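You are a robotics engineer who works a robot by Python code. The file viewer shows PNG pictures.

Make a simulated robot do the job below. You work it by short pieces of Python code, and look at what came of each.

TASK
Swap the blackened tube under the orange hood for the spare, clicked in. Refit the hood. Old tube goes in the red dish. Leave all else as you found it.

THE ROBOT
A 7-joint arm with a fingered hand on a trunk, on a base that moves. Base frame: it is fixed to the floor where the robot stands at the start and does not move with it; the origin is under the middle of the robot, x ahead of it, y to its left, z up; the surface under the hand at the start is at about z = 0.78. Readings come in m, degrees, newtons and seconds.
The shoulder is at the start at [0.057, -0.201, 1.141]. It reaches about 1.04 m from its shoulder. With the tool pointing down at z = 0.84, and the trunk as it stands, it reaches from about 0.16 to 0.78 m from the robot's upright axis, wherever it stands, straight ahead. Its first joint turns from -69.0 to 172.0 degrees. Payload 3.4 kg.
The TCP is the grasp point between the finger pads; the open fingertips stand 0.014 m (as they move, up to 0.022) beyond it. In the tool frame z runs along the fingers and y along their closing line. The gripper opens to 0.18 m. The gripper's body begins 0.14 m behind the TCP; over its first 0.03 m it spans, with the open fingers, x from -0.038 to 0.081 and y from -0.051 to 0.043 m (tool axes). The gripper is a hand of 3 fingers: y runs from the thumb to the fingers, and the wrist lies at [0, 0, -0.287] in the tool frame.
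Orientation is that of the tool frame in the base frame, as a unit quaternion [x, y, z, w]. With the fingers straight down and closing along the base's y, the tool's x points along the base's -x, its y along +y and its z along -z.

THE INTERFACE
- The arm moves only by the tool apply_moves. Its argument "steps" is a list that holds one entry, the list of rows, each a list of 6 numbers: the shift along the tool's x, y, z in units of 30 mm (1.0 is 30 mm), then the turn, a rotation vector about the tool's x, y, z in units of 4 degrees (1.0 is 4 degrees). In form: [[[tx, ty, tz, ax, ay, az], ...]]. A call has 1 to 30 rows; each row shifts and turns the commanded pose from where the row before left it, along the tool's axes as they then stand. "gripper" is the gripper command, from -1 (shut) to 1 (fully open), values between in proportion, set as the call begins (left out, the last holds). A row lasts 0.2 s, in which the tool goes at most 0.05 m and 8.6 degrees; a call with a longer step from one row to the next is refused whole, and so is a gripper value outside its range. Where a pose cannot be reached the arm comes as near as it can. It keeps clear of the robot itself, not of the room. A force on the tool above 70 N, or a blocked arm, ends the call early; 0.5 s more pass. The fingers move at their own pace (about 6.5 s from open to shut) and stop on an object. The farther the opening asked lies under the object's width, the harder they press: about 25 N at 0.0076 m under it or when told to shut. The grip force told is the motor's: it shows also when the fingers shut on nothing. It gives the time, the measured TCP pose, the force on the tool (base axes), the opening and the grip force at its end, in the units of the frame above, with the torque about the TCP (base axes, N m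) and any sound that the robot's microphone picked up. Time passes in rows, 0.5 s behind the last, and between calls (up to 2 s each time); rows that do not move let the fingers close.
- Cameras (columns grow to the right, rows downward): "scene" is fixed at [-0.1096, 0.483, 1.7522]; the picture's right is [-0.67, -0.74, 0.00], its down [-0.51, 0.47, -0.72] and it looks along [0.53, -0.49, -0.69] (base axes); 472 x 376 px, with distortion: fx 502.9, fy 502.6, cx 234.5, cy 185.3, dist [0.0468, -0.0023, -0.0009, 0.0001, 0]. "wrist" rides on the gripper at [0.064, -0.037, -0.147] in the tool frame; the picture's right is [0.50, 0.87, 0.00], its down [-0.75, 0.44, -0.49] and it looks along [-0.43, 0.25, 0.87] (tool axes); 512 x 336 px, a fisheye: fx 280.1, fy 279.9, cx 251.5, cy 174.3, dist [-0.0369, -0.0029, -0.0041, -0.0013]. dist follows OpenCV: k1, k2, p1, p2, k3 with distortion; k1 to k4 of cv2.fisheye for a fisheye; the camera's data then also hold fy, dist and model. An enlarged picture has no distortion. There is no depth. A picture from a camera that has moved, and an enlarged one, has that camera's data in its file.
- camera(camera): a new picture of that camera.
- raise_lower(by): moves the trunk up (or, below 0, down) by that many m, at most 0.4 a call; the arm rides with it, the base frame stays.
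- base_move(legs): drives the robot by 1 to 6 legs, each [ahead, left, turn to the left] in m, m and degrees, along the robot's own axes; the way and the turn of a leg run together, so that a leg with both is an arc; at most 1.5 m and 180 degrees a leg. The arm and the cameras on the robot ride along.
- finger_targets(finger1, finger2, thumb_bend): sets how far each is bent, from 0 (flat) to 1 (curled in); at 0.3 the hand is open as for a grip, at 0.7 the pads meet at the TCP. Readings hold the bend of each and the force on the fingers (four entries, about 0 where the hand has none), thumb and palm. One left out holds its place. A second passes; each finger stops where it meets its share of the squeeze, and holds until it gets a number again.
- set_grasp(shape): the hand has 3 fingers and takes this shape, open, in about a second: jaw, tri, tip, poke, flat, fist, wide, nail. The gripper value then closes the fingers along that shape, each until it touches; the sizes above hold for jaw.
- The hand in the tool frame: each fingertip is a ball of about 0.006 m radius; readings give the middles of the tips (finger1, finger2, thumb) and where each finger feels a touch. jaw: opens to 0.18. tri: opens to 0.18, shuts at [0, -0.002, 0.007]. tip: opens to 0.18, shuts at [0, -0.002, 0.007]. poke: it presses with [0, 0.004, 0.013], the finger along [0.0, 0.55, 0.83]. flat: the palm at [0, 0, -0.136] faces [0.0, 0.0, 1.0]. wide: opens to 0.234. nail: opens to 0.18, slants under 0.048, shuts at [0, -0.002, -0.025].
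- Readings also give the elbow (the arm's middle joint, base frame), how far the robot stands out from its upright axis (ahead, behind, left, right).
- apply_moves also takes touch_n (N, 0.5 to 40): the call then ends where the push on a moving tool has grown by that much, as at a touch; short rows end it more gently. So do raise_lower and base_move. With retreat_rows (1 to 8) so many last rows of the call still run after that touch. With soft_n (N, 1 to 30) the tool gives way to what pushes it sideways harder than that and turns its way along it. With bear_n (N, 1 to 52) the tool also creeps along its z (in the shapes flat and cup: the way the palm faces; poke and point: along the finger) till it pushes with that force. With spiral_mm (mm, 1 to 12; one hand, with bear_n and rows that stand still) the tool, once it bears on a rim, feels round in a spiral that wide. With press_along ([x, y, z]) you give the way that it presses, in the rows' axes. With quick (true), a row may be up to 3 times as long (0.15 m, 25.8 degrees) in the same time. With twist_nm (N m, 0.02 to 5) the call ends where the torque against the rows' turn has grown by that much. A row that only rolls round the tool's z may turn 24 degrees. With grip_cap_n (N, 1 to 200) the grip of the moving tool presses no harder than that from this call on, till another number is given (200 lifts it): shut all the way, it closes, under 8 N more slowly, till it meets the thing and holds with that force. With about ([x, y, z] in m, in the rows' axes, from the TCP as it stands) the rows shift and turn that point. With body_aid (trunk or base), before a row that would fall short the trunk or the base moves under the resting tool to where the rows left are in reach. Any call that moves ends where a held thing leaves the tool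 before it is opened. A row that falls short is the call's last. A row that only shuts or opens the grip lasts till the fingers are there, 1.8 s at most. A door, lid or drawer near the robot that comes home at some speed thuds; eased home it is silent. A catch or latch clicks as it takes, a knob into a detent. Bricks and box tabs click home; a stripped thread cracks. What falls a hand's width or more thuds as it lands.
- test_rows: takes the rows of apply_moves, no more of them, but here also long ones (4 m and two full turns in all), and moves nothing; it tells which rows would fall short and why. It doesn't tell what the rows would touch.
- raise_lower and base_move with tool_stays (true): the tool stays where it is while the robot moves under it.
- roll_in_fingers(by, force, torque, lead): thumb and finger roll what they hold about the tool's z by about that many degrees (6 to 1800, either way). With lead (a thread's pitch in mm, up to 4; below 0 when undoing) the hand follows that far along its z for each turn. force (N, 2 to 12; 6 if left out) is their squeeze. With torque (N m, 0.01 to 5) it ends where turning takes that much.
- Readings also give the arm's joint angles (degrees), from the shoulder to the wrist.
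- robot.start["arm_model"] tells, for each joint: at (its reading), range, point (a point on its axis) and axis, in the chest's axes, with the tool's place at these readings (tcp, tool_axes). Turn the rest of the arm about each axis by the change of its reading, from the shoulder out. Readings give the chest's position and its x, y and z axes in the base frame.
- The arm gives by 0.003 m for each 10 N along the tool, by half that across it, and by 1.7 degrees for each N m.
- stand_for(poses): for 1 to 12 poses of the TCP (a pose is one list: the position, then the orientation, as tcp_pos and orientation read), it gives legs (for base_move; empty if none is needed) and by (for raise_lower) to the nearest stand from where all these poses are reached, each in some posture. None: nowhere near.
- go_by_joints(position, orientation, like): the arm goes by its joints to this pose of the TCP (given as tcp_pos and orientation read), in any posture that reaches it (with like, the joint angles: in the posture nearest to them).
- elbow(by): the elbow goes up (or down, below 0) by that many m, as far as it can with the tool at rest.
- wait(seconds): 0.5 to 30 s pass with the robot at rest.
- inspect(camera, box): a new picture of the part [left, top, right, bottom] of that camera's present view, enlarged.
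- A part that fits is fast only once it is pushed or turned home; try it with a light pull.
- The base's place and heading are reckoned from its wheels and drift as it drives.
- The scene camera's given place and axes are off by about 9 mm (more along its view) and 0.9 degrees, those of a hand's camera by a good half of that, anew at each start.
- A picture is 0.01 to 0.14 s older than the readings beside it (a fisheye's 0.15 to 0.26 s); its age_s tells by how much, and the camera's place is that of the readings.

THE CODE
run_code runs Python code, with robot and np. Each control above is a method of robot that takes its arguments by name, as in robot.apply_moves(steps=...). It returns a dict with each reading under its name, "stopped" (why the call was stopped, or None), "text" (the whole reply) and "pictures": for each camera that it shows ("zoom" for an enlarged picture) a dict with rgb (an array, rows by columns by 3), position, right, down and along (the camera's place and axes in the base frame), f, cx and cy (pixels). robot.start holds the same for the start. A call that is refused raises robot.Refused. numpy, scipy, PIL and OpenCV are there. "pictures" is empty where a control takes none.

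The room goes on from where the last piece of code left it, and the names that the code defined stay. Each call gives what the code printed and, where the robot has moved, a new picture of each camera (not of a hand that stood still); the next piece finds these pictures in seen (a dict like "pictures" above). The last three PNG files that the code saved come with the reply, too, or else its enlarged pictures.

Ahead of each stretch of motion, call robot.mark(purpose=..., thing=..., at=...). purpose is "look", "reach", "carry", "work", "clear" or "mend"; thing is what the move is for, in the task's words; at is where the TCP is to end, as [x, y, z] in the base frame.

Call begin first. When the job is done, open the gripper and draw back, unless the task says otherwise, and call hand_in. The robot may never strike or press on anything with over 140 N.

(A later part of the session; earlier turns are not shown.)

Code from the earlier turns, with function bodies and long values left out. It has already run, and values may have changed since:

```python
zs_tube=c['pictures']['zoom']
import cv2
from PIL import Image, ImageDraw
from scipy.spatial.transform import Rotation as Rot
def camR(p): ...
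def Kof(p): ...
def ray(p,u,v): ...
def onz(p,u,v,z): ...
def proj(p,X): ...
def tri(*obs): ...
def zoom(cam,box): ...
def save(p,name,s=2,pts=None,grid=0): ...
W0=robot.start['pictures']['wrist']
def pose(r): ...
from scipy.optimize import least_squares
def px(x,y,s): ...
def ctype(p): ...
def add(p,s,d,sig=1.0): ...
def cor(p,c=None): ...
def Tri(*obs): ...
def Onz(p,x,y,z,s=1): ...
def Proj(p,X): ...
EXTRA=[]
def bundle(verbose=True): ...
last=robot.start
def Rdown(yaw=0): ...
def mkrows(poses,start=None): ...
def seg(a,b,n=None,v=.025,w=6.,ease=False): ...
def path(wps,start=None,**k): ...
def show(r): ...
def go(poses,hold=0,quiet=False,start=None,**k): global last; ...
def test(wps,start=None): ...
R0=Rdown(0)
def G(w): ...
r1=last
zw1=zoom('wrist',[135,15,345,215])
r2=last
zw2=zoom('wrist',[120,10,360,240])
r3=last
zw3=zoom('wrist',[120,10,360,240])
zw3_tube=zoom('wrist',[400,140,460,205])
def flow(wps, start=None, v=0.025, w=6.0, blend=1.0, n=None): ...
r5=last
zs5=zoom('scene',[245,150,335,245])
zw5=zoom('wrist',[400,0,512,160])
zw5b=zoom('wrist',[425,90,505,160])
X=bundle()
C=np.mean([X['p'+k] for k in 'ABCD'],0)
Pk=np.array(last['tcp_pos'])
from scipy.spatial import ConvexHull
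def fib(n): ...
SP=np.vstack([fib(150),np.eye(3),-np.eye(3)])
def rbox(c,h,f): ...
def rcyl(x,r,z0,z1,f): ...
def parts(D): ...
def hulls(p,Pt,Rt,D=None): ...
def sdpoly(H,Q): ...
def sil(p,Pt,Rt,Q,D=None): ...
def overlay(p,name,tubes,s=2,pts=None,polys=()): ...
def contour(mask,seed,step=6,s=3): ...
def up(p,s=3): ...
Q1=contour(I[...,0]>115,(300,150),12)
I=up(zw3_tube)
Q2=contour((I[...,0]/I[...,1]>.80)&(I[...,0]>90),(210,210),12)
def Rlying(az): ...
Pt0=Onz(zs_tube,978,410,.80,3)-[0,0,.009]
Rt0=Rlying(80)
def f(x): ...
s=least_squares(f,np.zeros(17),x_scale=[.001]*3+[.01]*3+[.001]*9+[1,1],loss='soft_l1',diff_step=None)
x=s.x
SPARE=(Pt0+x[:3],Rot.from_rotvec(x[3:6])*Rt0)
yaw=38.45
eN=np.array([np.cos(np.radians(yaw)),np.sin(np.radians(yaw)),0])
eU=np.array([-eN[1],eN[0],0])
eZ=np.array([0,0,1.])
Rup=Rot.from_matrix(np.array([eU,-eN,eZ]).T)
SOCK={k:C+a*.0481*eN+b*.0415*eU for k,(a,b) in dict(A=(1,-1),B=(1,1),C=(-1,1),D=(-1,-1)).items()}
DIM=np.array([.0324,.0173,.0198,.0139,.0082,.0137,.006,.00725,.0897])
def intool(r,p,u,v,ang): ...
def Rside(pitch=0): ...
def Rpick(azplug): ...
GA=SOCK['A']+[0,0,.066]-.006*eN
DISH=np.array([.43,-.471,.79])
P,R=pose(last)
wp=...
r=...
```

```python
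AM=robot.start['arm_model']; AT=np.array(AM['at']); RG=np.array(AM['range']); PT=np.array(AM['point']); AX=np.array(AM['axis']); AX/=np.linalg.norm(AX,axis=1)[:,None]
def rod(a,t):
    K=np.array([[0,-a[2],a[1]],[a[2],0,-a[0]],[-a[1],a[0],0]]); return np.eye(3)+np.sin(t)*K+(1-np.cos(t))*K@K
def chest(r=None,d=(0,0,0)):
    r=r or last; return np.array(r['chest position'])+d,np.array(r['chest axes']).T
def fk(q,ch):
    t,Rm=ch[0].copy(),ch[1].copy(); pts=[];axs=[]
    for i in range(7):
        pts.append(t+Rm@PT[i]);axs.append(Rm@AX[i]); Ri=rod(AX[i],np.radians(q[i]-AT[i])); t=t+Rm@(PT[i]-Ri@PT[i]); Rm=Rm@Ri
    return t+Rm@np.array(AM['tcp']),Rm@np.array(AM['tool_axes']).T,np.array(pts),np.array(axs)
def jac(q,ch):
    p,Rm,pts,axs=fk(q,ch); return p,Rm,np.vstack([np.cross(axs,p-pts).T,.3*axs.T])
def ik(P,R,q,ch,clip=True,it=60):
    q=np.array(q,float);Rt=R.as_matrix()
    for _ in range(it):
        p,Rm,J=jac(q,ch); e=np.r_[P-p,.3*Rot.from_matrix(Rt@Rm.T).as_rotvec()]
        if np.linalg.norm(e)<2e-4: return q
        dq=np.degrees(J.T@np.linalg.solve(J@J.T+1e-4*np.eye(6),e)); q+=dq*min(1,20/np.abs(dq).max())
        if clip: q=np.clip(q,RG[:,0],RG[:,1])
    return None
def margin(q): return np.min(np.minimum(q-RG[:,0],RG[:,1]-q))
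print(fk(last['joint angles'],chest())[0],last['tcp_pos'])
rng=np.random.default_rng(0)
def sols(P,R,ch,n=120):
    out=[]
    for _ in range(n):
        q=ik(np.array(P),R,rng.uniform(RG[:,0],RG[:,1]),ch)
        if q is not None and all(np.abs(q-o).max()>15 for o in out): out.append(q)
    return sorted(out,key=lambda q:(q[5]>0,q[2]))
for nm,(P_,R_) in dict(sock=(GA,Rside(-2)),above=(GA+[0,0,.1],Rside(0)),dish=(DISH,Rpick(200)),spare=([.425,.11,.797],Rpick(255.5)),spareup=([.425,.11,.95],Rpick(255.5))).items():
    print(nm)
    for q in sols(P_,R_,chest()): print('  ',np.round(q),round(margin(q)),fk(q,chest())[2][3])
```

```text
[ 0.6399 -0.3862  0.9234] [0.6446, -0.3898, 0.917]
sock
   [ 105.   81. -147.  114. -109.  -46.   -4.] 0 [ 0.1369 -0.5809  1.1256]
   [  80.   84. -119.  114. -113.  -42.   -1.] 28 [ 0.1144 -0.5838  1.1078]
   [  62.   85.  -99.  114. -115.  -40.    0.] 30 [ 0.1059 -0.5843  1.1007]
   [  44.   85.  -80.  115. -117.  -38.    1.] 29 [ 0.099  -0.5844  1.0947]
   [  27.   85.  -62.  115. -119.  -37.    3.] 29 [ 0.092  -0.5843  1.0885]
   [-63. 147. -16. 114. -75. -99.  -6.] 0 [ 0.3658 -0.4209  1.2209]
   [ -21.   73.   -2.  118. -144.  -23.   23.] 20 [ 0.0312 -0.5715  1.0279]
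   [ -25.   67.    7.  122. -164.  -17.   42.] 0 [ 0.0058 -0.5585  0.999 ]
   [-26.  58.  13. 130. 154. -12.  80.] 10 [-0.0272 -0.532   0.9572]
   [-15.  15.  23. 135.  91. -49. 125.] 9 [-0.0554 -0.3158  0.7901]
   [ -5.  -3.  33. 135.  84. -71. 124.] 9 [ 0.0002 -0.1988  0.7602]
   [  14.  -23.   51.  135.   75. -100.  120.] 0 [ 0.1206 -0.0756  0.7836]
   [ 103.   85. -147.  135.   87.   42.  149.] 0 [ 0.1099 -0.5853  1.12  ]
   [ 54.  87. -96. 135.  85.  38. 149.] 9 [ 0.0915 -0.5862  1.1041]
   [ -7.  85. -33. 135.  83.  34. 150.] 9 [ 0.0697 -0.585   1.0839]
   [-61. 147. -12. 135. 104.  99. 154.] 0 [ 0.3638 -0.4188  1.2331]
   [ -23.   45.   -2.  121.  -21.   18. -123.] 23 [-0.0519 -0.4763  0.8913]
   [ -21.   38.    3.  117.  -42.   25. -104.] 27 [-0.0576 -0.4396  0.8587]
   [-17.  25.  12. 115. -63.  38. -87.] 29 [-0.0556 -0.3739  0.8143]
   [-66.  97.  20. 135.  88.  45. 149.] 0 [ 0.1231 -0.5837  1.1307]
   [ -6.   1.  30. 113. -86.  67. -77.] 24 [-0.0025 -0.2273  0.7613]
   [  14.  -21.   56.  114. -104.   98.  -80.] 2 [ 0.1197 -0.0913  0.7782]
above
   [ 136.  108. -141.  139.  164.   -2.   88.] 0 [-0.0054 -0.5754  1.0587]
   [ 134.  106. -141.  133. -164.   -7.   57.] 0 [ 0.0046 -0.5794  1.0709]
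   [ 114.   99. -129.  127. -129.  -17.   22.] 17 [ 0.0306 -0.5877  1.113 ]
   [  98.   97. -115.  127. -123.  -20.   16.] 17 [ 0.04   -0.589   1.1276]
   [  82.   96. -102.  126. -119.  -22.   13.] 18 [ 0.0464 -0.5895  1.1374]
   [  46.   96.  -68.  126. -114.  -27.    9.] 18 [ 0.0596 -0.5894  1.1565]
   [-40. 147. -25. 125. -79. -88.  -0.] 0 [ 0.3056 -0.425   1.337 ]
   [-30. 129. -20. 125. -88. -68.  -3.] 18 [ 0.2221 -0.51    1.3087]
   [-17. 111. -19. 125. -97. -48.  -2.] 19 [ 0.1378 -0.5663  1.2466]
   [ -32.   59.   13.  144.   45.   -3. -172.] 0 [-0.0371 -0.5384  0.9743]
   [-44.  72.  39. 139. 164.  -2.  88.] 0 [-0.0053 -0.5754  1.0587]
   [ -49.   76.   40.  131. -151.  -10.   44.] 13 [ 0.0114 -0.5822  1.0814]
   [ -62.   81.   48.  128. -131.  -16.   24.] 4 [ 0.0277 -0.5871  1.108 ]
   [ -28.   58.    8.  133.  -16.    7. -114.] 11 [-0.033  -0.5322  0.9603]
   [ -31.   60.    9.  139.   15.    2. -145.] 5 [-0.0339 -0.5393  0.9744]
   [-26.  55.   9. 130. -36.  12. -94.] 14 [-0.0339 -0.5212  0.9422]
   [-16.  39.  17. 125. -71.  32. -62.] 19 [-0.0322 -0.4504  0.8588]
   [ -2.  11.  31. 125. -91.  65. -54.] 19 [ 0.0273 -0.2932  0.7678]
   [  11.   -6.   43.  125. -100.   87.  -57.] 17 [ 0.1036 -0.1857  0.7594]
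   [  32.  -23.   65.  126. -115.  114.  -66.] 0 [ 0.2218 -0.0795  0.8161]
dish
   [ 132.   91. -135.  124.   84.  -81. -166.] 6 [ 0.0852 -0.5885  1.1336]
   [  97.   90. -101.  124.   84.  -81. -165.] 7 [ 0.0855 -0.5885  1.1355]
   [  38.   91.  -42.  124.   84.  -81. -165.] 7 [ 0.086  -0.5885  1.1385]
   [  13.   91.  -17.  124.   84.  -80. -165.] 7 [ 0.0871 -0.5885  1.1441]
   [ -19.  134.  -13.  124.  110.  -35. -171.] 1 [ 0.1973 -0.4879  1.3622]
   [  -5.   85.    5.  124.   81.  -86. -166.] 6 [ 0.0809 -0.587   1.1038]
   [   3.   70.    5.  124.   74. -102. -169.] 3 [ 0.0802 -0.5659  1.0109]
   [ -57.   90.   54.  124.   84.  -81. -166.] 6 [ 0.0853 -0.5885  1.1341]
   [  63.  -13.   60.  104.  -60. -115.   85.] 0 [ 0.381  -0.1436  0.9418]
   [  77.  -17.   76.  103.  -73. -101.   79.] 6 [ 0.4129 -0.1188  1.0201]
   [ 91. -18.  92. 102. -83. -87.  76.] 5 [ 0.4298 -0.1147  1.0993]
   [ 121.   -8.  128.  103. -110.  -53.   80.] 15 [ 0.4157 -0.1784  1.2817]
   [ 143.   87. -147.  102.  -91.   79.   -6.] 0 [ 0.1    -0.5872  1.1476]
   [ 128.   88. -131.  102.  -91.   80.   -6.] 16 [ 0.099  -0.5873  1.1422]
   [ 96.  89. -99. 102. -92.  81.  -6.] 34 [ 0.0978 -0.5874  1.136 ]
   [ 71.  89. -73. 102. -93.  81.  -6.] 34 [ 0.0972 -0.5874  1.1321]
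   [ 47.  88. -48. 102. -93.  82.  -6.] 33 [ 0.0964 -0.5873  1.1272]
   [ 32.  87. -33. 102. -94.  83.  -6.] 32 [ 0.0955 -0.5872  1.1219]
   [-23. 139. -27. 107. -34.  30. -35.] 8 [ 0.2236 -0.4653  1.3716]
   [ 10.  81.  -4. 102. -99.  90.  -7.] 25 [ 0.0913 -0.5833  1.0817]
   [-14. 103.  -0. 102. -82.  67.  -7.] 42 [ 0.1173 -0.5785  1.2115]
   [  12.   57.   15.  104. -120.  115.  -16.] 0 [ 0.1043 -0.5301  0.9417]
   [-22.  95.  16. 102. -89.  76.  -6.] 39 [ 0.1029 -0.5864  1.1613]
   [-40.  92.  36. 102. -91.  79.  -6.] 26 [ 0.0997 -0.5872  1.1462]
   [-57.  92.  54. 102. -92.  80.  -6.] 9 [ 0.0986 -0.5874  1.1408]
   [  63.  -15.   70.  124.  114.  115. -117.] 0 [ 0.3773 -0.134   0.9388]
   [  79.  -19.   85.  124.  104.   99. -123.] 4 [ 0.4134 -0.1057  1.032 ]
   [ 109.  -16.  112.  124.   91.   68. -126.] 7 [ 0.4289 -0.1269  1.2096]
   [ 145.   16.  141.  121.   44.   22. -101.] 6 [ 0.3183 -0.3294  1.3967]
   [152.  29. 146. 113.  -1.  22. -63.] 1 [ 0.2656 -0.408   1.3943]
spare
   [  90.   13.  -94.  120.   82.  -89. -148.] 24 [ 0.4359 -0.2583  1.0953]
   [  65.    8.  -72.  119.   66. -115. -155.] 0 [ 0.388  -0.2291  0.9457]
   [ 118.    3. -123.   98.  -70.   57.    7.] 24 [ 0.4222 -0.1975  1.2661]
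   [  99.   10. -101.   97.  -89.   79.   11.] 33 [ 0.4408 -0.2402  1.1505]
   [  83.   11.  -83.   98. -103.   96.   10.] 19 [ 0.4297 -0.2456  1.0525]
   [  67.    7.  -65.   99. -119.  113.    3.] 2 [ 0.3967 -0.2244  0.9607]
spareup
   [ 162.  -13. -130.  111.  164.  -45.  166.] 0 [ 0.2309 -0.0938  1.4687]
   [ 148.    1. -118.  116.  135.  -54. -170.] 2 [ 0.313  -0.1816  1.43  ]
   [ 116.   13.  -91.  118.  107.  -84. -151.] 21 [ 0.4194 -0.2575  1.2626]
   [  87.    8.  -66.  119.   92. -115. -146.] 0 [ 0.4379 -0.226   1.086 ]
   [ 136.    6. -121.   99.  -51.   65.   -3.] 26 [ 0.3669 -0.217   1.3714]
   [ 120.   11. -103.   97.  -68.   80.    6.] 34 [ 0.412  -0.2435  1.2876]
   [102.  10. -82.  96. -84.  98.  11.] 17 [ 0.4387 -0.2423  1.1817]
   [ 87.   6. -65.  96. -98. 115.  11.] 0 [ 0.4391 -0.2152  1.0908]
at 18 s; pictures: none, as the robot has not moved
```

```python
ch=chest()
def smin(q): return np.linalg.svd(jac(q,ch)[2],compute_uv=False)[-1]
def family(P,R,q0,step=8,n=40):
    q0=ik(np.array(P),R,q0,ch); out=[q0]
    for sg in (1,-1):
        q=q0.copy(); d=None; l=[]
        for _ in range(n):
            v=np.linalg.svd(jac(q,ch)[2])[2][-1]
            if d is None: v=v*sg*np.sign(v[0])
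            elif v@d<0: v=-v
            d=v; q=ik(np.array(P),R,q+step*v,ch,clip=False)
            if q is None or margin(q)<0: break
            l.append(q)
        out=l[::-1]+out if sg==1 else out+l
    return out
for nm,(P_,R_,q0) in dict(sock=(GA,Rside(-2),[62,85,-99,114,-115,-40,0]),sock2=(GA,Rside(-2),[-17,25,12,115,-63,38,-87]),above=(GA+[0,0,.08],Rside(10),[62,85,-99,114,-115,-40,0]),above2=(GA+[0,0,.08],Rside(10),[-17,25,12,115,-63,38,-87]),dish=(DISH,Rpick(200),[71,89,-73,102,-93,81,-6]),dishup=(DISH+[0,0,.1],Rpick(200),[71,89,-73,102,-93,81,-6])).items():
    print(nm)
    for q in family(P_,R_,q0,step=18,n=20): print('  ',np.round(q),round(margin(q)),round(smin(q),3),fk(q,ch)[2][3])
```

```text
sock
   [  98.   83. -138.  114. -111.  -44.   -3.] 9 0.071 [ 0.1277 -0.5823  1.1185]
   [  86.   84. -125.  114. -113.  -42.   -1.] 22 0.075 [ 0.1181 -0.5834  1.1108]
   [  74.   85. -112.  114. -114.  -41.   -1.] 30 0.076 [ 0.1113 -0.584   1.1052]
   [  62.   85.  -99.  114. -115.  -40.    0.] 30 0.077 [ 0.1059 -0.5843  1.1006]
   [  50.   85.  -86.  115. -117.  -39.    1.] 29 0.077 [ 0.101  -0.5844  1.0965]
   [  37.   85.  -73.  115. -118.  -38.    2.] 29 0.076 [ 0.0963 -0.5844  1.0923]
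   [  25.   85.  -60.  115. -119.  -36.    3.] 29 0.075 [ 0.0911 -0.5843  1.0877]
   [  13.   84.  -47.  115. -121.  -35.    4.] 29 0.073 [ 0.085  -0.5839  1.0822]
   [   2.   83.  -34.  115. -123.  -33.    6.] 29 0.07 [ 0.0769 -0.5832  1.0747]
   [  -9.   81.  -21.  116. -127.  -31.    9.] 28 0.064 [ 0.0651 -0.5814  1.0633]
   [ -17.   77.  -10.  117. -134.  -27.   15.] 27 0.062 [ 0.0488 -0.5777  1.0469]
   [ -22.   73.   -1.  118. -144.  -23.   23.] 20 0.071 [ 0.0309 -0.5715  1.0279]
   [ -24.   69.    4.  120. -156.  -19.   34.] 8 0.084 [ 0.0149 -0.5639  1.0099]
sock2
   [  16.  -22.   58.  114. -105.  100.  -81.] 1 0.165 [ 0.128  -0.0854  0.7816]
   [  8. -16.  49. 113. -99.  90. -78.] 7 0.154 [ 0.0836 -0.1209  0.766 ]
   [  1.  -9.  40. 113. -93.  79. -77.] 14 0.142 [ 0.0412 -0.1652  0.7583]
   [ -5.  -0.  32. 113. -87.  69. -77.] 23 0.129 [ 0.004  -0.2165  0.7599]
   [-10.   8.  25. 113. -80.  58. -78.] 31 0.116 [-0.0254 -0.2713  0.771 ]
   [-14.  17.  18. 114. -72.  48. -82.] 30 0.106 [-0.0453 -0.3253  0.7902]
   [-17.  25.  12. 115. -63.  38. -87.] 29 0.101 [-0.0556 -0.3737  0.8142]
   [-19.  32.   7. 116. -53.  31. -95.] 28 0.104 [-0.0587 -0.4128  0.8388]
   [ -21.   38.    3.  117.  -41.   25. -105.] 27 0.112 [-0.0575 -0.4424  0.8611]
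   [ -22.   43.   -0.  119.  -29.   20. -116.] 25 0.124 [-0.0544 -0.4645  0.88  ]
   [ -23.   47.   -3.  122.  -17.   17. -127.] 22 0.132 [-0.0507 -0.4813  0.8963]
   [ -24.   50.   -5.  124.   -4.   15. -139.] 20 0.133 [-0.0468 -0.4947  0.9106]
   [ -25.   52.   -6.  127.    9.   13. -151.] 17 0.125 [-0.0426 -0.5062  0.9239]
   [ -26.   55.   -6.  129.   22.   12. -163.] 9 0.11 [-0.0379 -0.5167  0.9369]
above
   [  90.   98.  -98.  134. -159.   -2.   59.] 5 0.017 [ 0.0325 -0.5889  1.14  ]
   [  86.   98.  -95.  132. -147.   -4.   47.] 12 0.017 [ 0.0355 -0.5891  1.1429]
   [  78.   98.  -89.  131. -138.   -6.   37.] 13 0.017 [ 0.0393 -0.5892  1.148 ]
   [  67.   97.  -80.  130. -130.   -8.   29.] 14 0.02 [ 0.0438 -0.5892  1.155 ]
   [  56.   97.  -70.  129. -124.  -11.   23.] 15 0.024 [ 0.0487 -0.589   1.1629]
   [  43.   98.  -60.  128. -119.  -13.   18.] 16 0.028 [ 0.0543 -0.5885  1.172 ]
   [  30.   99.  -49.  128. -114.  -16.   13.] 16 0.033 [ 0.0614 -0.5874  1.1832]
   [  18.  101.  -39.  127. -109.  -19.    9.] 17 0.04 [ 0.0713 -0.5853  1.1982]
   [   5.  104.  -30.  127. -104.  -24.    5.] 17 0.051 [ 0.0869 -0.5804  1.2204]
   [ -6. 110. -24. 127. -98. -32.   2.] 17 0.065 [ 0.1126 -0.5692  1.2527]
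   [-15. 119. -21. 127. -93. -42.   0.] 17 0.079 [ 0.1502 -0.5469  1.292 ]
   [-22. 129. -22. 127. -88. -53.  -0.] 17 0.095 [ 0.1962 -0.5113  1.3289]
   [-28. 139. -24. 127. -83. -65.   1.] 8 0.11 [ 0.2449 -0.4645  1.3554]
above2
   [  27.  -17.   57.  128. -118.  113.  -60.] 2 0.149 [ 0.2005 -0.1187  0.7941]
   [  19.  -10.   50.  128. -113.  103.  -55.] 12 0.145 [ 0.158  -0.1608  0.7721]
   [  12.   -2.   43.  127. -107.   93.  -50.] 17 0.139 [ 0.1146 -0.2115  0.7605]
   [   6.    7.   36.  127. -103.   81.  -47.] 17 0.13 [ 0.0733 -0.2686  0.7619]
   [ -0.  17.  31. 127. -98.  69. -44.] 17 0.117 [ 0.037  -0.329   0.7775]
   [ -6.  27.  27. 127. -94.  57. -43.] 17 0.101 [ 0.0083 -0.3891  0.807 ]
   [-11.  37.  23. 127. -89.  45. -42.] 17 0.085 [-0.011  -0.445   0.8485]
   [-17.  47.  20. 127. -83.  34. -44.] 17 0.069 [-0.02   -0.4924  0.8976]
   [-23.  56.  18. 127. -75.  23. -48.] 17 0.059 [-0.0201 -0.5271  0.9459]
   [-28.  62.  17. 128. -65.  15. -57.] 16 0.06 [-0.0161 -0.5477  0.9828]
   [-32.  66.  16. 129. -54.  10. -68.] 15 0.067 [-0.0125 -0.5581  1.0058]
   [-34.  68.  16. 131. -42.   6. -80.] 13 0.07 [-0.0105 -0.5632  1.0188]
   [-36.  69.  15. 133. -30.   3. -93.] 11 0.068 [-0.01   -0.5657  1.026 ]
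   [ -38.   70.   15.  135.  -18.    1. -105.] 9 0.065 [-0.0106 -0.5667  1.0295]
   [ -38.   69.   15.  137.   -5.   -1. -118.] 7 0.063 [-0.0121 -0.5666  1.0301]
   [ -38.   69.   16.  140.    7.   -3. -131.] 4 0.061 [-0.0143 -0.5655  1.0279]
   [ -37.   68.   16.  142.   19.   -6. -143.] 2 0.059 [-0.0173 -0.5632  1.0225]
dish
   [ 134.   88. -137.  102.  -91.   79.   -6.] 10 0.122 [ 0.0993 -0.5873  1.1439]
   [ 121.   88. -124.  102.  -92.   80.   -6.] 23 0.135 [ 0.0986 -0.5874  1.1406]
   [ 109.   88. -112.  102.  -92.   80.   -6.] 35 0.139 [ 0.0982 -0.5874  1.1381]
   [ 96.  89. -99. 102. -92.  81.  -6.] 34 0.141 [ 0.0978 -0.5874  1.136 ]
   [ 84.  89. -86. 102. -92.  81.  -6.] 34 0.142 [ 0.0975 -0.5874  1.1341]
   [ 71.  89. -73. 102. -93.  81.  -6.] 34 0.143 [ 0.0971 -0.5874  1.1321]
   [ 58.  88. -60. 102. -93.  82.  -6.] 33 0.126 [ 0.0968 -0.5874  1.1298]
   [ 46.  88. -47. 102. -93.  82.  -6.] 33 0.105 [ 0.0963 -0.5873  1.1269]
   [ 34.  88. -34. 102. -94.  83.  -6.] 32 0.082 [ 0.0956 -0.5872  1.1225]
   [ 22.  86. -21. 102. -95.  84.  -7.] 31 0.057 [ 0.0945 -0.5868  1.1144]
   [ 12.  83.  -8. 102. -98.  88.  -7.] 27 0.038 [ 0.0922 -0.585   1.0936]
   [   8.   77.    1.  102. -103.   95.   -8.] 20 0.046 [ 0.0902 -0.5781  1.0548]
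   [   9.   68.    8.  103. -110.  104.  -11.] 11 0.073 [ 0.0929 -0.5607  0.9999]
   [  12.   58.   15.  104. -119.  114.  -16.] 1 0.1 [ 0.1025 -0.5343  0.9483]
dishup
   [ 154.   89. -143.  103.  -88.   94.   -6.] 4 0.111 [ 0.0937 -0.5877  1.152 ]
   [ 142.   89. -130.  103.  -88.   94.   -6.] 17 0.139 [ 0.0939 -0.5878  1.1494]
   [ 129.   89. -117.  103.  -89.   95.   -6.] 20 0.152 [ 0.0941 -0.5878  1.1477]
   [ 116.   89. -104.  103.  -89.   95.   -6.] 20 0.156 [ 0.0942 -0.5878  1.1463]
   [104.  89. -91. 103. -89.  95.  -6.] 20 0.158 [ 0.0942 -0.5878  1.1451]
   [ 91.  89. -79. 103. -89.  95.  -6.] 20 0.157 [ 0.0945 -0.5878  1.1439]
   [ 78.  89. -66. 103. -89.  96.  -6.] 19 0.142 [ 0.0946 -0.5878  1.1425]
   [ 66.  89. -53. 103. -89.  96.  -6.] 19 0.119 [ 0.0948 -0.5878  1.1409]
   [ 53.  89. -40. 103. -90.  96.  -6.] 19 0.094 [ 0.095  -0.5877  1.1386]
   [ 41.  88. -27. 103. -90.  97.  -6.] 18 0.068 [ 0.0954 -0.5876  1.1347]
   [ 29.  87. -14. 103. -91.  98.  -6.] 17 0.041 [ 0.0965 -0.5872  1.1254]
   [ 22.  83.  -3. 103. -95. 103.  -7.] 12 0.031 [ 0.1006 -0.5849  1.1007]
   [  21.   75.    4.  103. -101.  111.   -8.] 4 0.051 [ 0.1116 -0.5754  1.0541]
at 18 s; pictures: none, as the robot has not moved
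```

```python
def handpts(r=.034):
    out=[]
    for a in (30,150,-90):
        e=np.array([np.cos(np.radians(a)),np.sin(np.radians(a)),0]); J=[(.03,-.14),(.056+.25*r,-.068),(.028+.68*r,-.021),(r,.007)]
        for (r0,z0),(r1_,z1_) in zip(J,J[1:]):
            for t in np.linspace(0,1,6): out.append(list(e*(r0+(r1_-r0)*t)+[0,0,z0+(z1_-z0)*t])+[.009])
    out+=[[0,0,z,.05] for z in (-.17,-.2,-.24)]+[[0,0,-.287,.06],[.064,-.037,-.155,.028]]
    return np.array(out)
def sdbox(Q,c,h,R):
    q=np.abs(R.inv().apply(Q-c))-h; return np.linalg.norm(np.maximum(q,0),axis=1)+np.minimum(q.max(1),0)
RI=Rot.identity()
OBST={'hood':(np.array([.6446,-.3898,.836]),np.array([.072,.072,.057]),Rup),'knob':(np.array([.6446,-.3898,.905]),np.array([.013,.013,.012]),Rup),'plate':(np.r_[C[:2],.798],np.array([.075,.075,.019]),Rup),
 'card':(np.array([.657,.043,.904]),np.array([.002,.21,.145]),Rot.from_euler('y',30,degrees=True)),'dish':(np.array([.43,-.471,.791]),np.array([.083,.062,.012]),Rot.from_euler('z',13,degrees=True))}
for k in 'ABCD': OBST[k]=(SOCK[k]+[0,0,.045],np.array([.0135,.006,.045]),Rup)
def clear(poses,r=.034,skip=(),extra=None):
    H=handpts(r)
    if extra is not None: H=np.vstack([H,extra])
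    res={}
    for i,(p,R) in enumerate(poses):
        Q=R.apply(H[:,:3])+p
        for k,o in OBST.items():
            if k in skip: continue
            d=float((sdbox(Q,*o)-H[:,3]).min())
            if k not in res or d<res[k][0]: res[k]=(round(d,3),i)
    return res
def jpath(q0,q1,n=20):
    out=[]
    for t in np.linspace(0,1,n+1)[1:]:
        p,Rm,_,_=fk(np.array(q0)+(np.array(q1)-q0)*t,ch); out.append((p,Rot.from_matrix(Rm)))
    return out
P,R=pose(last)
qa=ik(P+[0,0,.06],R0,last['joint angles'],ch)
PRE=GA+[0,0,.06]-.01*eN
qb=ik(PRE,Rside(0),[75,90,-105,120,-115,-30,5],ch); print(qa,qb,smin(qb))
jp=jpath(qa,qb)
for p,R_ in jp[::2]: print(p,R_.apply([0,0,1]))
print(clear(jp))
print(clear(seg((PRE,Rside(0)),(GA,Rside(0)),n=10)))
r=test([(P+[0,0,.06],R0)]+jp+[(GA,Rside(0))])
```

```text
[112.0047  52.6856 -96.1343  63.7528 -84.5544  99.132  101.0077] [  76.4281   93.8557 -103.4961  122.8892 -118.5179  -29.2249    8.2427] 0.05431264940751341
[ 0.6588 -0.3962  0.9518] [ 0.0761 -0.0092 -0.9971]
[ 0.6825 -0.4047  0.9082] [ 0.2266 -0.0154 -0.9739]
[ 0.6988 -0.4057  0.8738] [ 0.3709 -0.0004 -0.9287]
[ 0.7067 -0.3982  0.8491] [ 0.5039  0.0391 -0.8629]
[ 0.7053 -0.3821  0.8344] [ 0.6199  0.1032 -0.7778]
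[ 0.6936 -0.3581  0.83  ] [ 0.7138  0.1889 -0.6744]
[ 0.6712 -0.3281  0.8363] [ 0.7811  0.2897 -0.5531]
[ 0.6382 -0.2944  0.8534] [ 0.8191  0.3968 -0.4144]
[ 0.595  -0.26    0.8813] [ 0.8265  0.4997 -0.2591]
[ 0.5429 -0.2283  0.9196] [ 0.8045  0.5872 -0.0893]
{'hood': (-0.064, 7), 'knob': (-0.017, 2), 'plate': (0.043, 15), 'card': (0.069, 16), 'dish': (0.075, 14), 'A': (-0.012, 18), 'B': (0.03, 19), 'C': (0.006, 19), 'D': (-0.012, 17)}
{'hood': (0.081, 9), 'knob': (0.147, 2), 'plate': (0.024, 9), 'card': (0.087, 9), 'dish': (0.038, 9), 'A': (0.001, 9), 'B': (0.023, 9), 'C': (0.006, 0), 'D': (0.016, 9)}
every row is in reach
fingertips at the last pose, as now bent (base frame): [[0.536, -0.215, 0.873], [0.517, -0.191, 0.873], [0.526, -0.203, 0.9]]
at 18 s; pictures: scene, wrist
```

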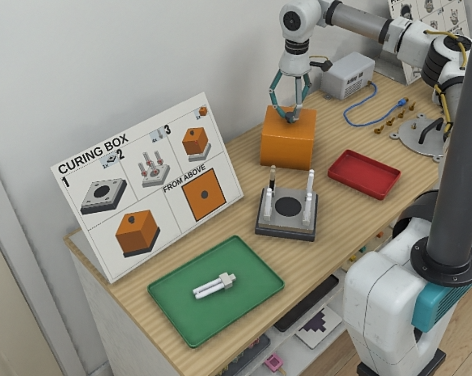

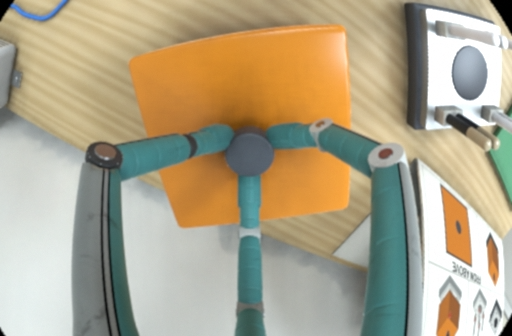

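```python
def plan(q0,q1,n=14,r=.03,extra=None,gap=.045,skip=(),wp=400.):
    H=handpts(r)
    if extra is not None: H=np.vstack([H,extra])
    q0=np.array(q0,float);q1=np.array(q1,float)
    def one(q):
        p,Rm,_,_=fk(q,ch); Q=H[:,:3]@Rm.T+p
        return p,np.array([(sdbox(Q,*o)-H[:,3]).min() for k,o in OBST.items() if k not in skip])
    p0,d0=one(q0);p1,d1=one(q1); ts=np.linspace(0,1,n+1)
    init=[]
    for t in ts[1:-1]:
        q=q0+(q1-q0)*t
        for _ in range(10):
            p,Rm,J=jac(q,ch); q=q+np.degrees(np.linalg.pinv(J[:3])@(p0+(p1-p0)*t+[0,0,.03*np.sin(np.pi*t)]-p))
        init.append(q)
    memo={}
    def onec(q):
        k=q.tobytes()
        if k not in memo: memo[k]=one(q)
        return memo[k]
    def f(x):
        Qs=np.vstack([q0,x.reshape(-1,7),q1]); o=[onec(q) for q in Qs]; Ps=np.array([a for a,_ in o]); Ds=np.array([b for _,b in o])
        need=np.minimum(gap,np.minimum(d0[None]+.25*ts[:,None],d1[None]+.25*(1-ts[:,None])))
        return np.concatenate([np.diff(Qs,axis=0).ravel(),2*np.diff(Qs,2,axis=0).ravel(),wp*np.diff(Ps,axis=0).ravel(),2*wp*np.diff(Ps,2,axis=0).ravel(),3000*np.maximum(need-Ds,0).ravel(),3*np.maximum(8-np.minimum(Qs-RG[:,0],RG[:,1]-Qs),0).ravel()])
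    s=least_squares(f,np.ravel(init),max_nfev=25)
    return np.vstack([q0,s.x.reshape(-1,7),q1])
def q2p(Qs):
    out=[]
    for q in Qs:
        p,Rm,_,_=fk(q,ch); out.append((p,Rot.from_matrix(Rm)))
    return out
PRE=GA+[0,0,.075]
qa=ik(P+[0,0,.05],R0,last['joint angles'],ch)
qb=ik(PRE,Rside(0),[80,90,-108,120,-115,-30,5],ch)
Qs=plan(qa,qb,wp=700)
jp=q2p(Qs)
for q,(p,R_) in zip(Qs,jp): print(np.round(q),round(smin(q),3),p,R_.apply([0,0,1]))
PATH1=flow(jp[:-1]+[(PRE,Rside(0))],v=.025,w=6.5,blend=.7); print(len(PATH1),clear(PATH1[3:],r=.03))
rows=np.array(mkrows(PATH1)); print(np.linalg.norm(rows[:,:3],axis=1).max()*.03,np.linalg.norm(rows[:,3:],axis=1).max()*4)
r=test(PATH1[-29:]+[(GA,Rside(0))])
print(clear(seg((PRE,Rside(0)),(GA,Rside(0)),n=10),r=.03))
```

```text
[111.  53. -96.  64. -85.  98. 101.] 0.114 [ 0.6446 -0.3898  0.967 ] [ 0. -0. -1.]
[113.  59. -95.  75. -85.  92.  95.] 0.127 [ 0.6393 -0.3771  0.9762] [ 0.13    0.0193 -0.9913]
[113.  64. -95.  85. -86.  85.  88.] 0.134 [ 0.6333 -0.3641  0.9814] [ 0.2592  0.0622 -0.9638]
[113.  70. -94.  93. -87.  77.  82.] 0.134 [ 0.6268 -0.3511  0.9844] [ 0.3811  0.1163 -0.9172]
[112.  76. -94. 101. -88.  69.  75.] 0.125 [ 0.6199 -0.338   0.986 ] [ 0.4913  0.1733 -0.8536]
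[110.  81. -94. 108. -89.  59.  69.] 0.109 [ 0.6124 -0.3248  0.9868] [ 0.5873  0.2283 -0.7765]
[108.  86. -94. 113. -91.  50.  63.] 0.091 [ 0.6044 -0.3117  0.9872] [ 0.6678  0.2792 -0.69  ]
[106.  90. -95. 118. -93.  40.  57.] 0.073 [ 0.5958 -0.2985  0.9874] [ 0.7322  0.3257 -0.5981]
[103.  93. -96. 122. -96.  30.  50.] 0.054 [ 0.5868 -0.2855  0.9872] [ 0.781   0.3684 -0.5043]
[100.  96. -98. 124. -99.  20.  44.] 0.036 [ 0.5772 -0.2725  0.9866] [ 0.815   0.4086 -0.4109]
[  96.   97.  -99.  126. -102.   11.   38.] 0.019 [ 0.5671 -0.2596  0.9853] [ 0.8351  0.4475 -0.3198]
[  93.   98. -101.  127. -105.    1.   31.] 0.005 [ 0.5565 -0.2467  0.9829] [ 0.8423  0.4866 -0.2321]
[  89.   98. -103.  127. -108.   -8.   25.] 0.016 [ 0.5455 -0.234   0.9784] [ 0.8368  0.527  -0.1487]
[  85.   96. -104.  126. -113.  -17.   17.] 0.032 [ 0.534  -0.2211  0.9706] [ 0.818   0.5709 -0.0706]
[  82.   94. -106.  124. -118.  -26.    9.] 0.048 [ 0.5218 -0.2081  0.9572] [0.7832 0.6217 0.    ]
30 {'hood': (0.057, 0), 'knob': (0.035, 0), 'plate': (0.1, 26), 'card': (0.12, 26), 'dish': (0.105, 26), 'A': (0.029, 26), 'B': (0.035, 26), 'C': (0.02, 26), 'D': (0.031, 26)}
0.014214129719749738 6.483332562867496
every row is in reach
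fingertips at the last pose, as now bent (base frame): [[0.536, -0.215, 0.873], [0.516, -0.191, 0.873], [0.526, -0.203, 0.9]]
{'hood': (0.081, 9), 'knob': (0.146, 0), 'plate': (0.025, 9), 'card': (0.088, 9), 'dish': (0.038, 9), 'A': (-0.003, 9), 'B': (0.025, 3), 'C': (0.011, 2), 'D': (0.016, 9)}
at 18 s; pictures: scene, wrist
```

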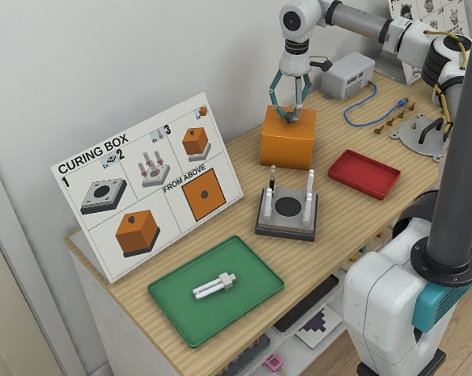

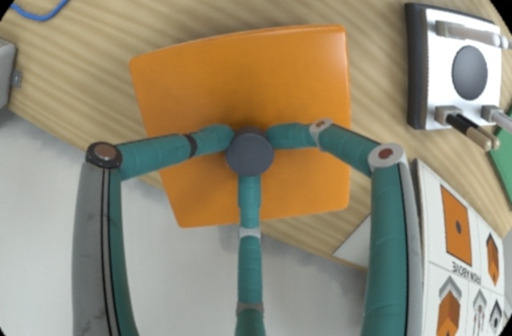

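```python
P,R=pose(last)
robot.mark(purpose='clear',thing='orange hood',at=[float(x) for x in P])
r=go([(P+[0,0,-.0008],R0)],hold=3,gripper=G(.05))
r6=last; zw6=zoom('wrist',[120,10,360,240]); zs6=zoom('scene',[245,95,330,175])
robot.mark(purpose='reach',thing='blackened tube',at=[float(x) for x in GA])
PATH1=flow(jp[:-1]+[(PRE,Rside(0))],v=.025,w=6.5,blend=.7,n=29)
t=robot.test_rows(steps=[mkrows(PATH1+[(GA,Rside(0))])]); print(t['text'])
if 'every row' in t['text'] and last['grip_width']>.042:
    r=go(PATH1)
```

```text
stopped None; clock 19.0; tcp_pos [0.6446, -0.3895, 0.9178]; orientation [0.002, 1.0, 0.0, 0.004]; wrist_force [0.4, 0.1, 0.3]; ft_torque [0.0, -0.01, 0.02]; grip_width 0.0489; finger_force 0.0; bend [0.59, 0.59, 0.59]; finger forces [0.0, 0.1, 0.1, 0.1, 0.0, 0.0]; fingertips [[0.0256, 0.0147, 0.0071], [-0.0267, 0.0147, 0.007], [-0.0004, -0.0312, 0.0083]]; joint angles [107.7, 54.8, -97.0, 68.4, -85.4, 93.3, 103.6]; elbow [0.3007, -0.4993, 1.1834]; 
  + mean force [0.13, 0.08, 0.27]
  + joints allow a turn about the tool's z of [70.0, -270.0]
every row is in reach
fingertips at the last pose, as now bent (base frame): [[0.542, -0.224, 0.866], [0.509, -0.183, 0.866], [0.527, -0.203, 0.912]]
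stopped None; clock 25.5; tcp_pos [0.5202, -0.208, 0.9561]; orientation [0.638, -0.308, 0.305, -0.636]; wrist_force [-0.6, -0.2, 0.7]; ft_torque [0.01, 0.01, -0.01]; grip_width 0.0494; finger_force 0.1; bend [0.59, 0.59, 0.59]; finger forces [0.1, 0.0, 0.0, 0.0, 0.0, 0.0]; fingertips [[0.0276, 0.015, 0.0069], [-0.0267, 0.0155, 0.0078], [-0.0004, -0.0312, 0.0083]]; joint angles [86.8, 94.3, -110.2, 124.8, -118.2, -25.1, 9.1]; elbow [0.0572, -0.5864, 1.1313]; 
  + joints allow a turn about the tool's z of [160.0, -180.0]
at 26 s; pictures: scene, wrist, 053_zoom.png, 054_zoom.png
```

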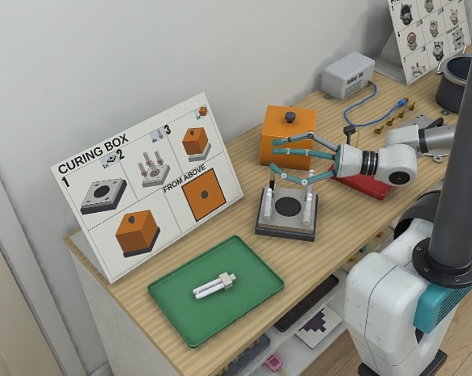

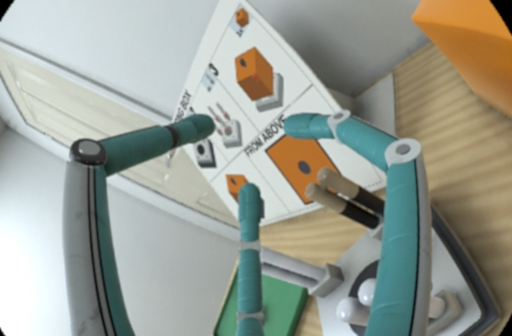

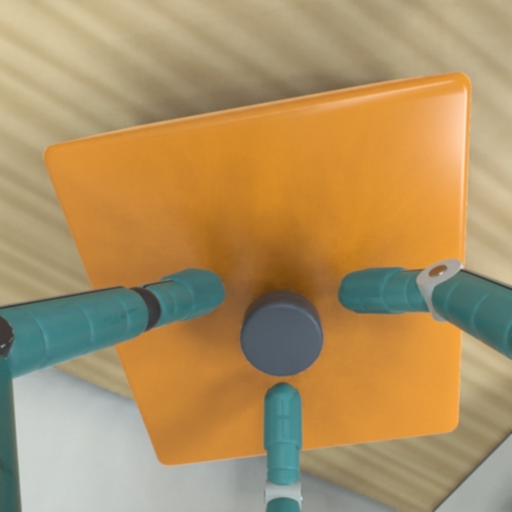

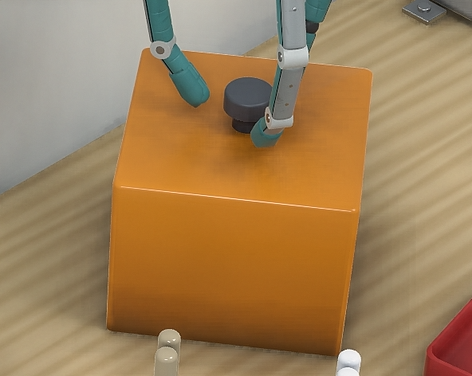

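```python
r7=last; P,R=pose(last); tips7=P+R.apply(last['fingertips'])
H=handpts(.031); HP=R.apply(H[:,:3])+P
ALL=[(SOCK[k],Rup) for k in 'ABCD']
zs7=zoom('scene',[255,120,350,200]); overlay(zs7,'a.png',ALL,3,Proj(zs7,HP))
zw7=zoom('wrist',[260,130,440,330]); overlay(zw7,'b.png',ALL,2,Proj(zw7,[X[k] for k in('c1','c2','c3','c4','cc','c5','c6')]))
zs7b=zoom('scene',[320,100,460,215]); overlay(zs7b,'c.png',[],2,Proj(zs7b,HP))
print(Proj(zs7,tips7)*3+1); print(Proj(zw7,[X[k] for k in('c1','c2','c3','c4','cc','c5','c6','A1','A2','D1','D2')])*2+.5)
```

```text
[[323.1976 433.6402]
 [282.6586 636.0502]
 [309.9542 329.1698]]
[[380.1881 251.5794]
 [195.6211 312.5847]
 [ 43.2998 111.5531]
 [187.3116  -5.1257]
 [192.6429 173.028 ]
 [515.5546 225.1612]
 [141.0979 340.8896]
 [267.5187 206.494 ]
 [218.6107 264.4522]
 [493.2353 703.5952]
 [396.5145 775.9094]]
at 26 s; pictures: a.png, b.png, c.png
```

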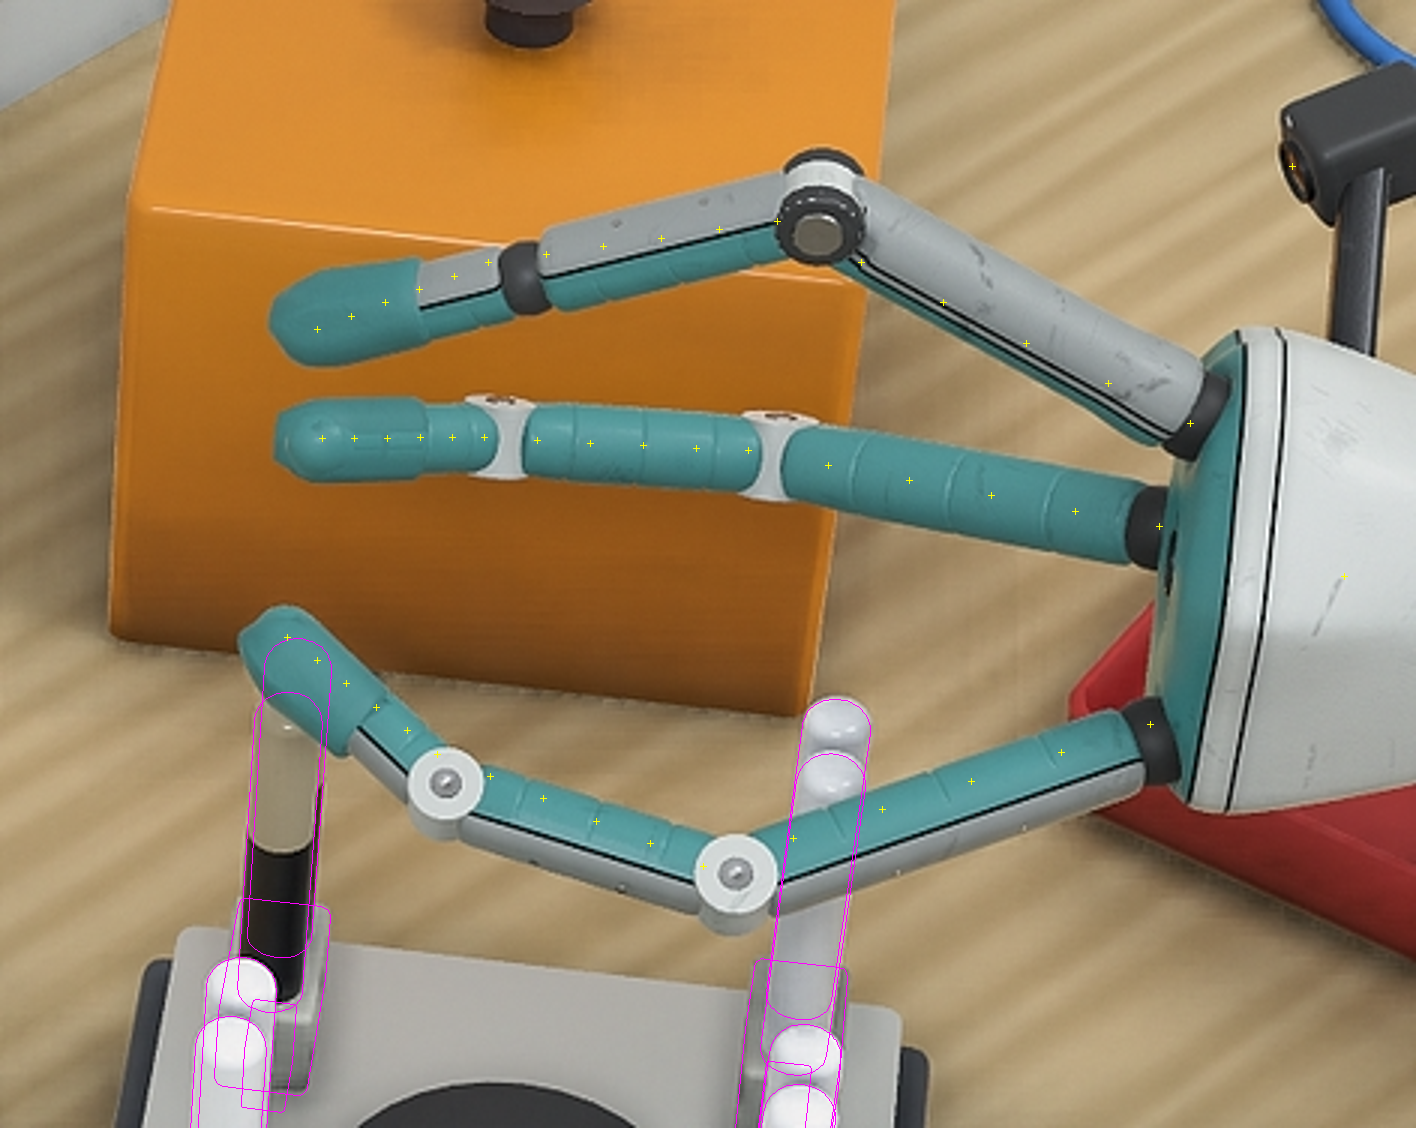

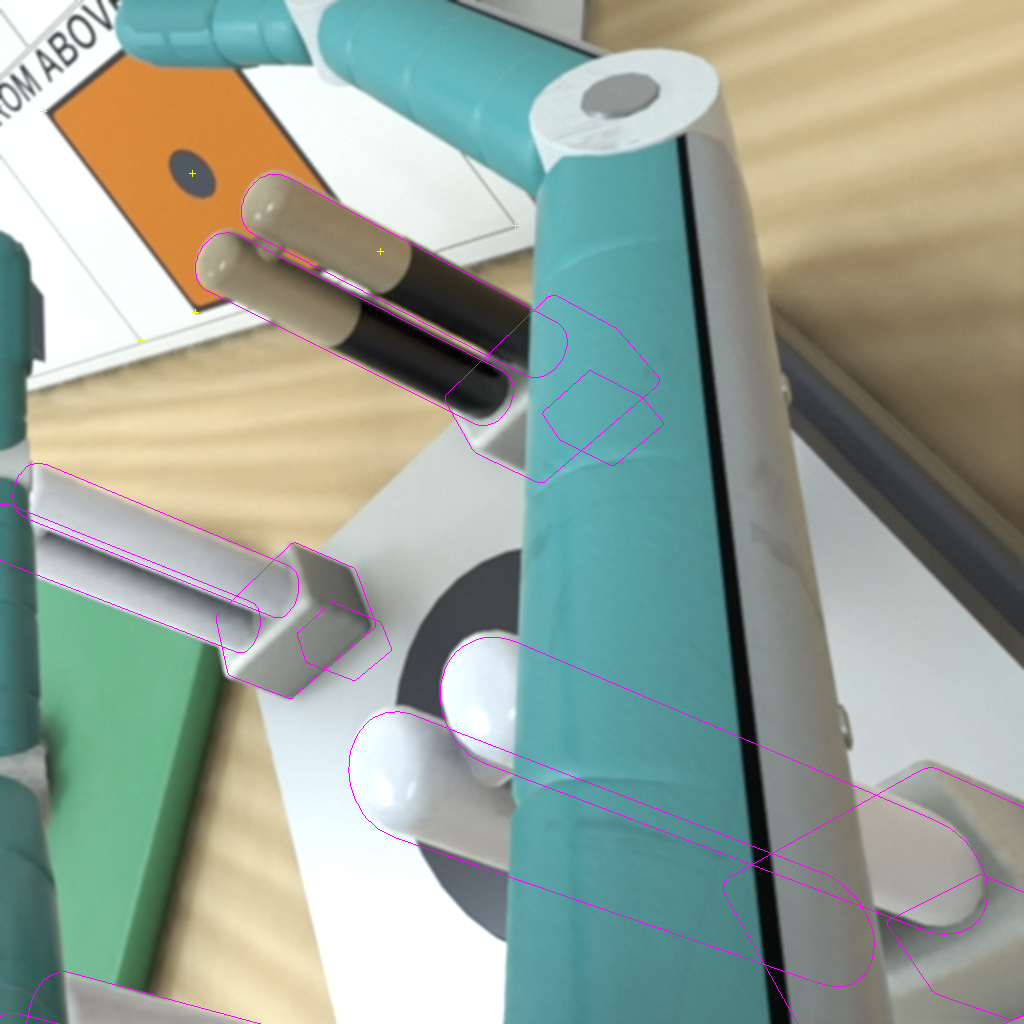

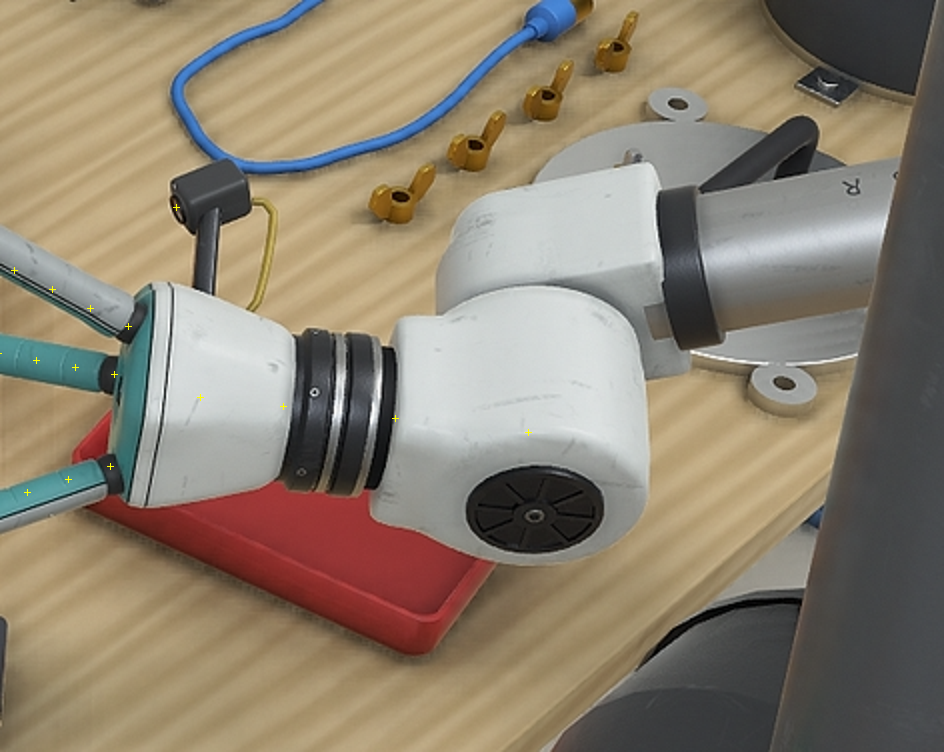

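```python
for r_,p_ in ((robot.start,W0),(r1,zw1),(r2,zw2),(r3,zw3),(r5,zw5),(r6,zw6),(r7,zw7)):
    P_,R_=pose(r_); print(R_.inv().apply(p_['position']-P_),np.degrees((R_.inv()*Rot.from_matrix(camR(p_))).as_rotvec()))
GA=SOCK['A']+[0,0,.0675]-.0062*eN
robot.mark(purpose='reach',thing='blackened tube',at=[float(x) for x in GA])
r=go(seg(pose(last),(GA,Rside(0)),n=15),touch_n=5)
CMD=(GA.copy(),Rside(0))
def rel(r=None):
    P,R=pose(r or last); d=P-SOCK['A']; print('N,U,Z',np.round([d@eN*1e3,d@eU*1e3,d[2]*1e3],1),'rot about N,U,Z',np.round(np.array([eN,eU,eZ])@np.degrees((R*Rside(0).inv()).as_rotvec()),2))
rel(); r8=last
P,R=pose(last); tips8=P+R.apply(last['fingertips'])
zw8=zoom('wrist',[180,90,380,260]); overlay(zw8,'a.png',ALL[:2],2,Proj(zw8,tips8))
zs8=zoom('scene',[255,145,335,215]); overlay(zs8,'b.png',[],3,Proj(zs8,tips8))
```

```text
[ 0.0643 -0.0357 -0.1476] [-26.6544 -15.3408  58.7734]
[ 0.0637 -0.037  -0.1465] [-26.6844 -15.3385  58.7663]
[ 0.0623 -0.0369 -0.1469] [-26.5638 -15.3059  58.7336]
[ 0.0639 -0.0374 -0.1454] [-26.8184 -15.5739  58.6837]
[ 0.064  -0.0363 -0.1474] [-26.5761 -15.4569  58.6113]
[ 0.063  -0.0374 -0.1456] [-26.5977 -15.3609  58.7429]
[ 0.0644 -0.036  -0.1469] [-26.7185 -15.4517  58.4732]
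stopped None; clock 29.1; tcp_pos [0.5227, -0.2095, 0.8849]; orientation [0.638, -0.308, 0.305, -0.636]; wrist_force [0.3, 1.1, 0.9]; ft_torque [-0.01, -0.03, -0.02]; grip_width 0.0494; finger_force 0.1; bend [0.59, 0.59, 0.59]; finger forces [0.0, 0.1, 0.1, 0.0, 0.0, 0.0]; fingertips [[0.0276, 0.015, 0.0069], [-0.0267, 0.0155, 0.0078], [-0.0004, -0.0312, 0.0083]]; joint angles [79.2, 86.5, -114.9, 116.6, -114.3, -36.4, 0.4]; elbow [0.1047, -0.5849, 1.111]; 
  + joints allow a turn about the tool's z of [170.0, -170.0]
N,U,Z [-6.2 -1.7 68.6] rot about N,U,Z [0.15 0.25 0.16]
at 29 s; pictures: scene, wrist, a.png, b.png
```

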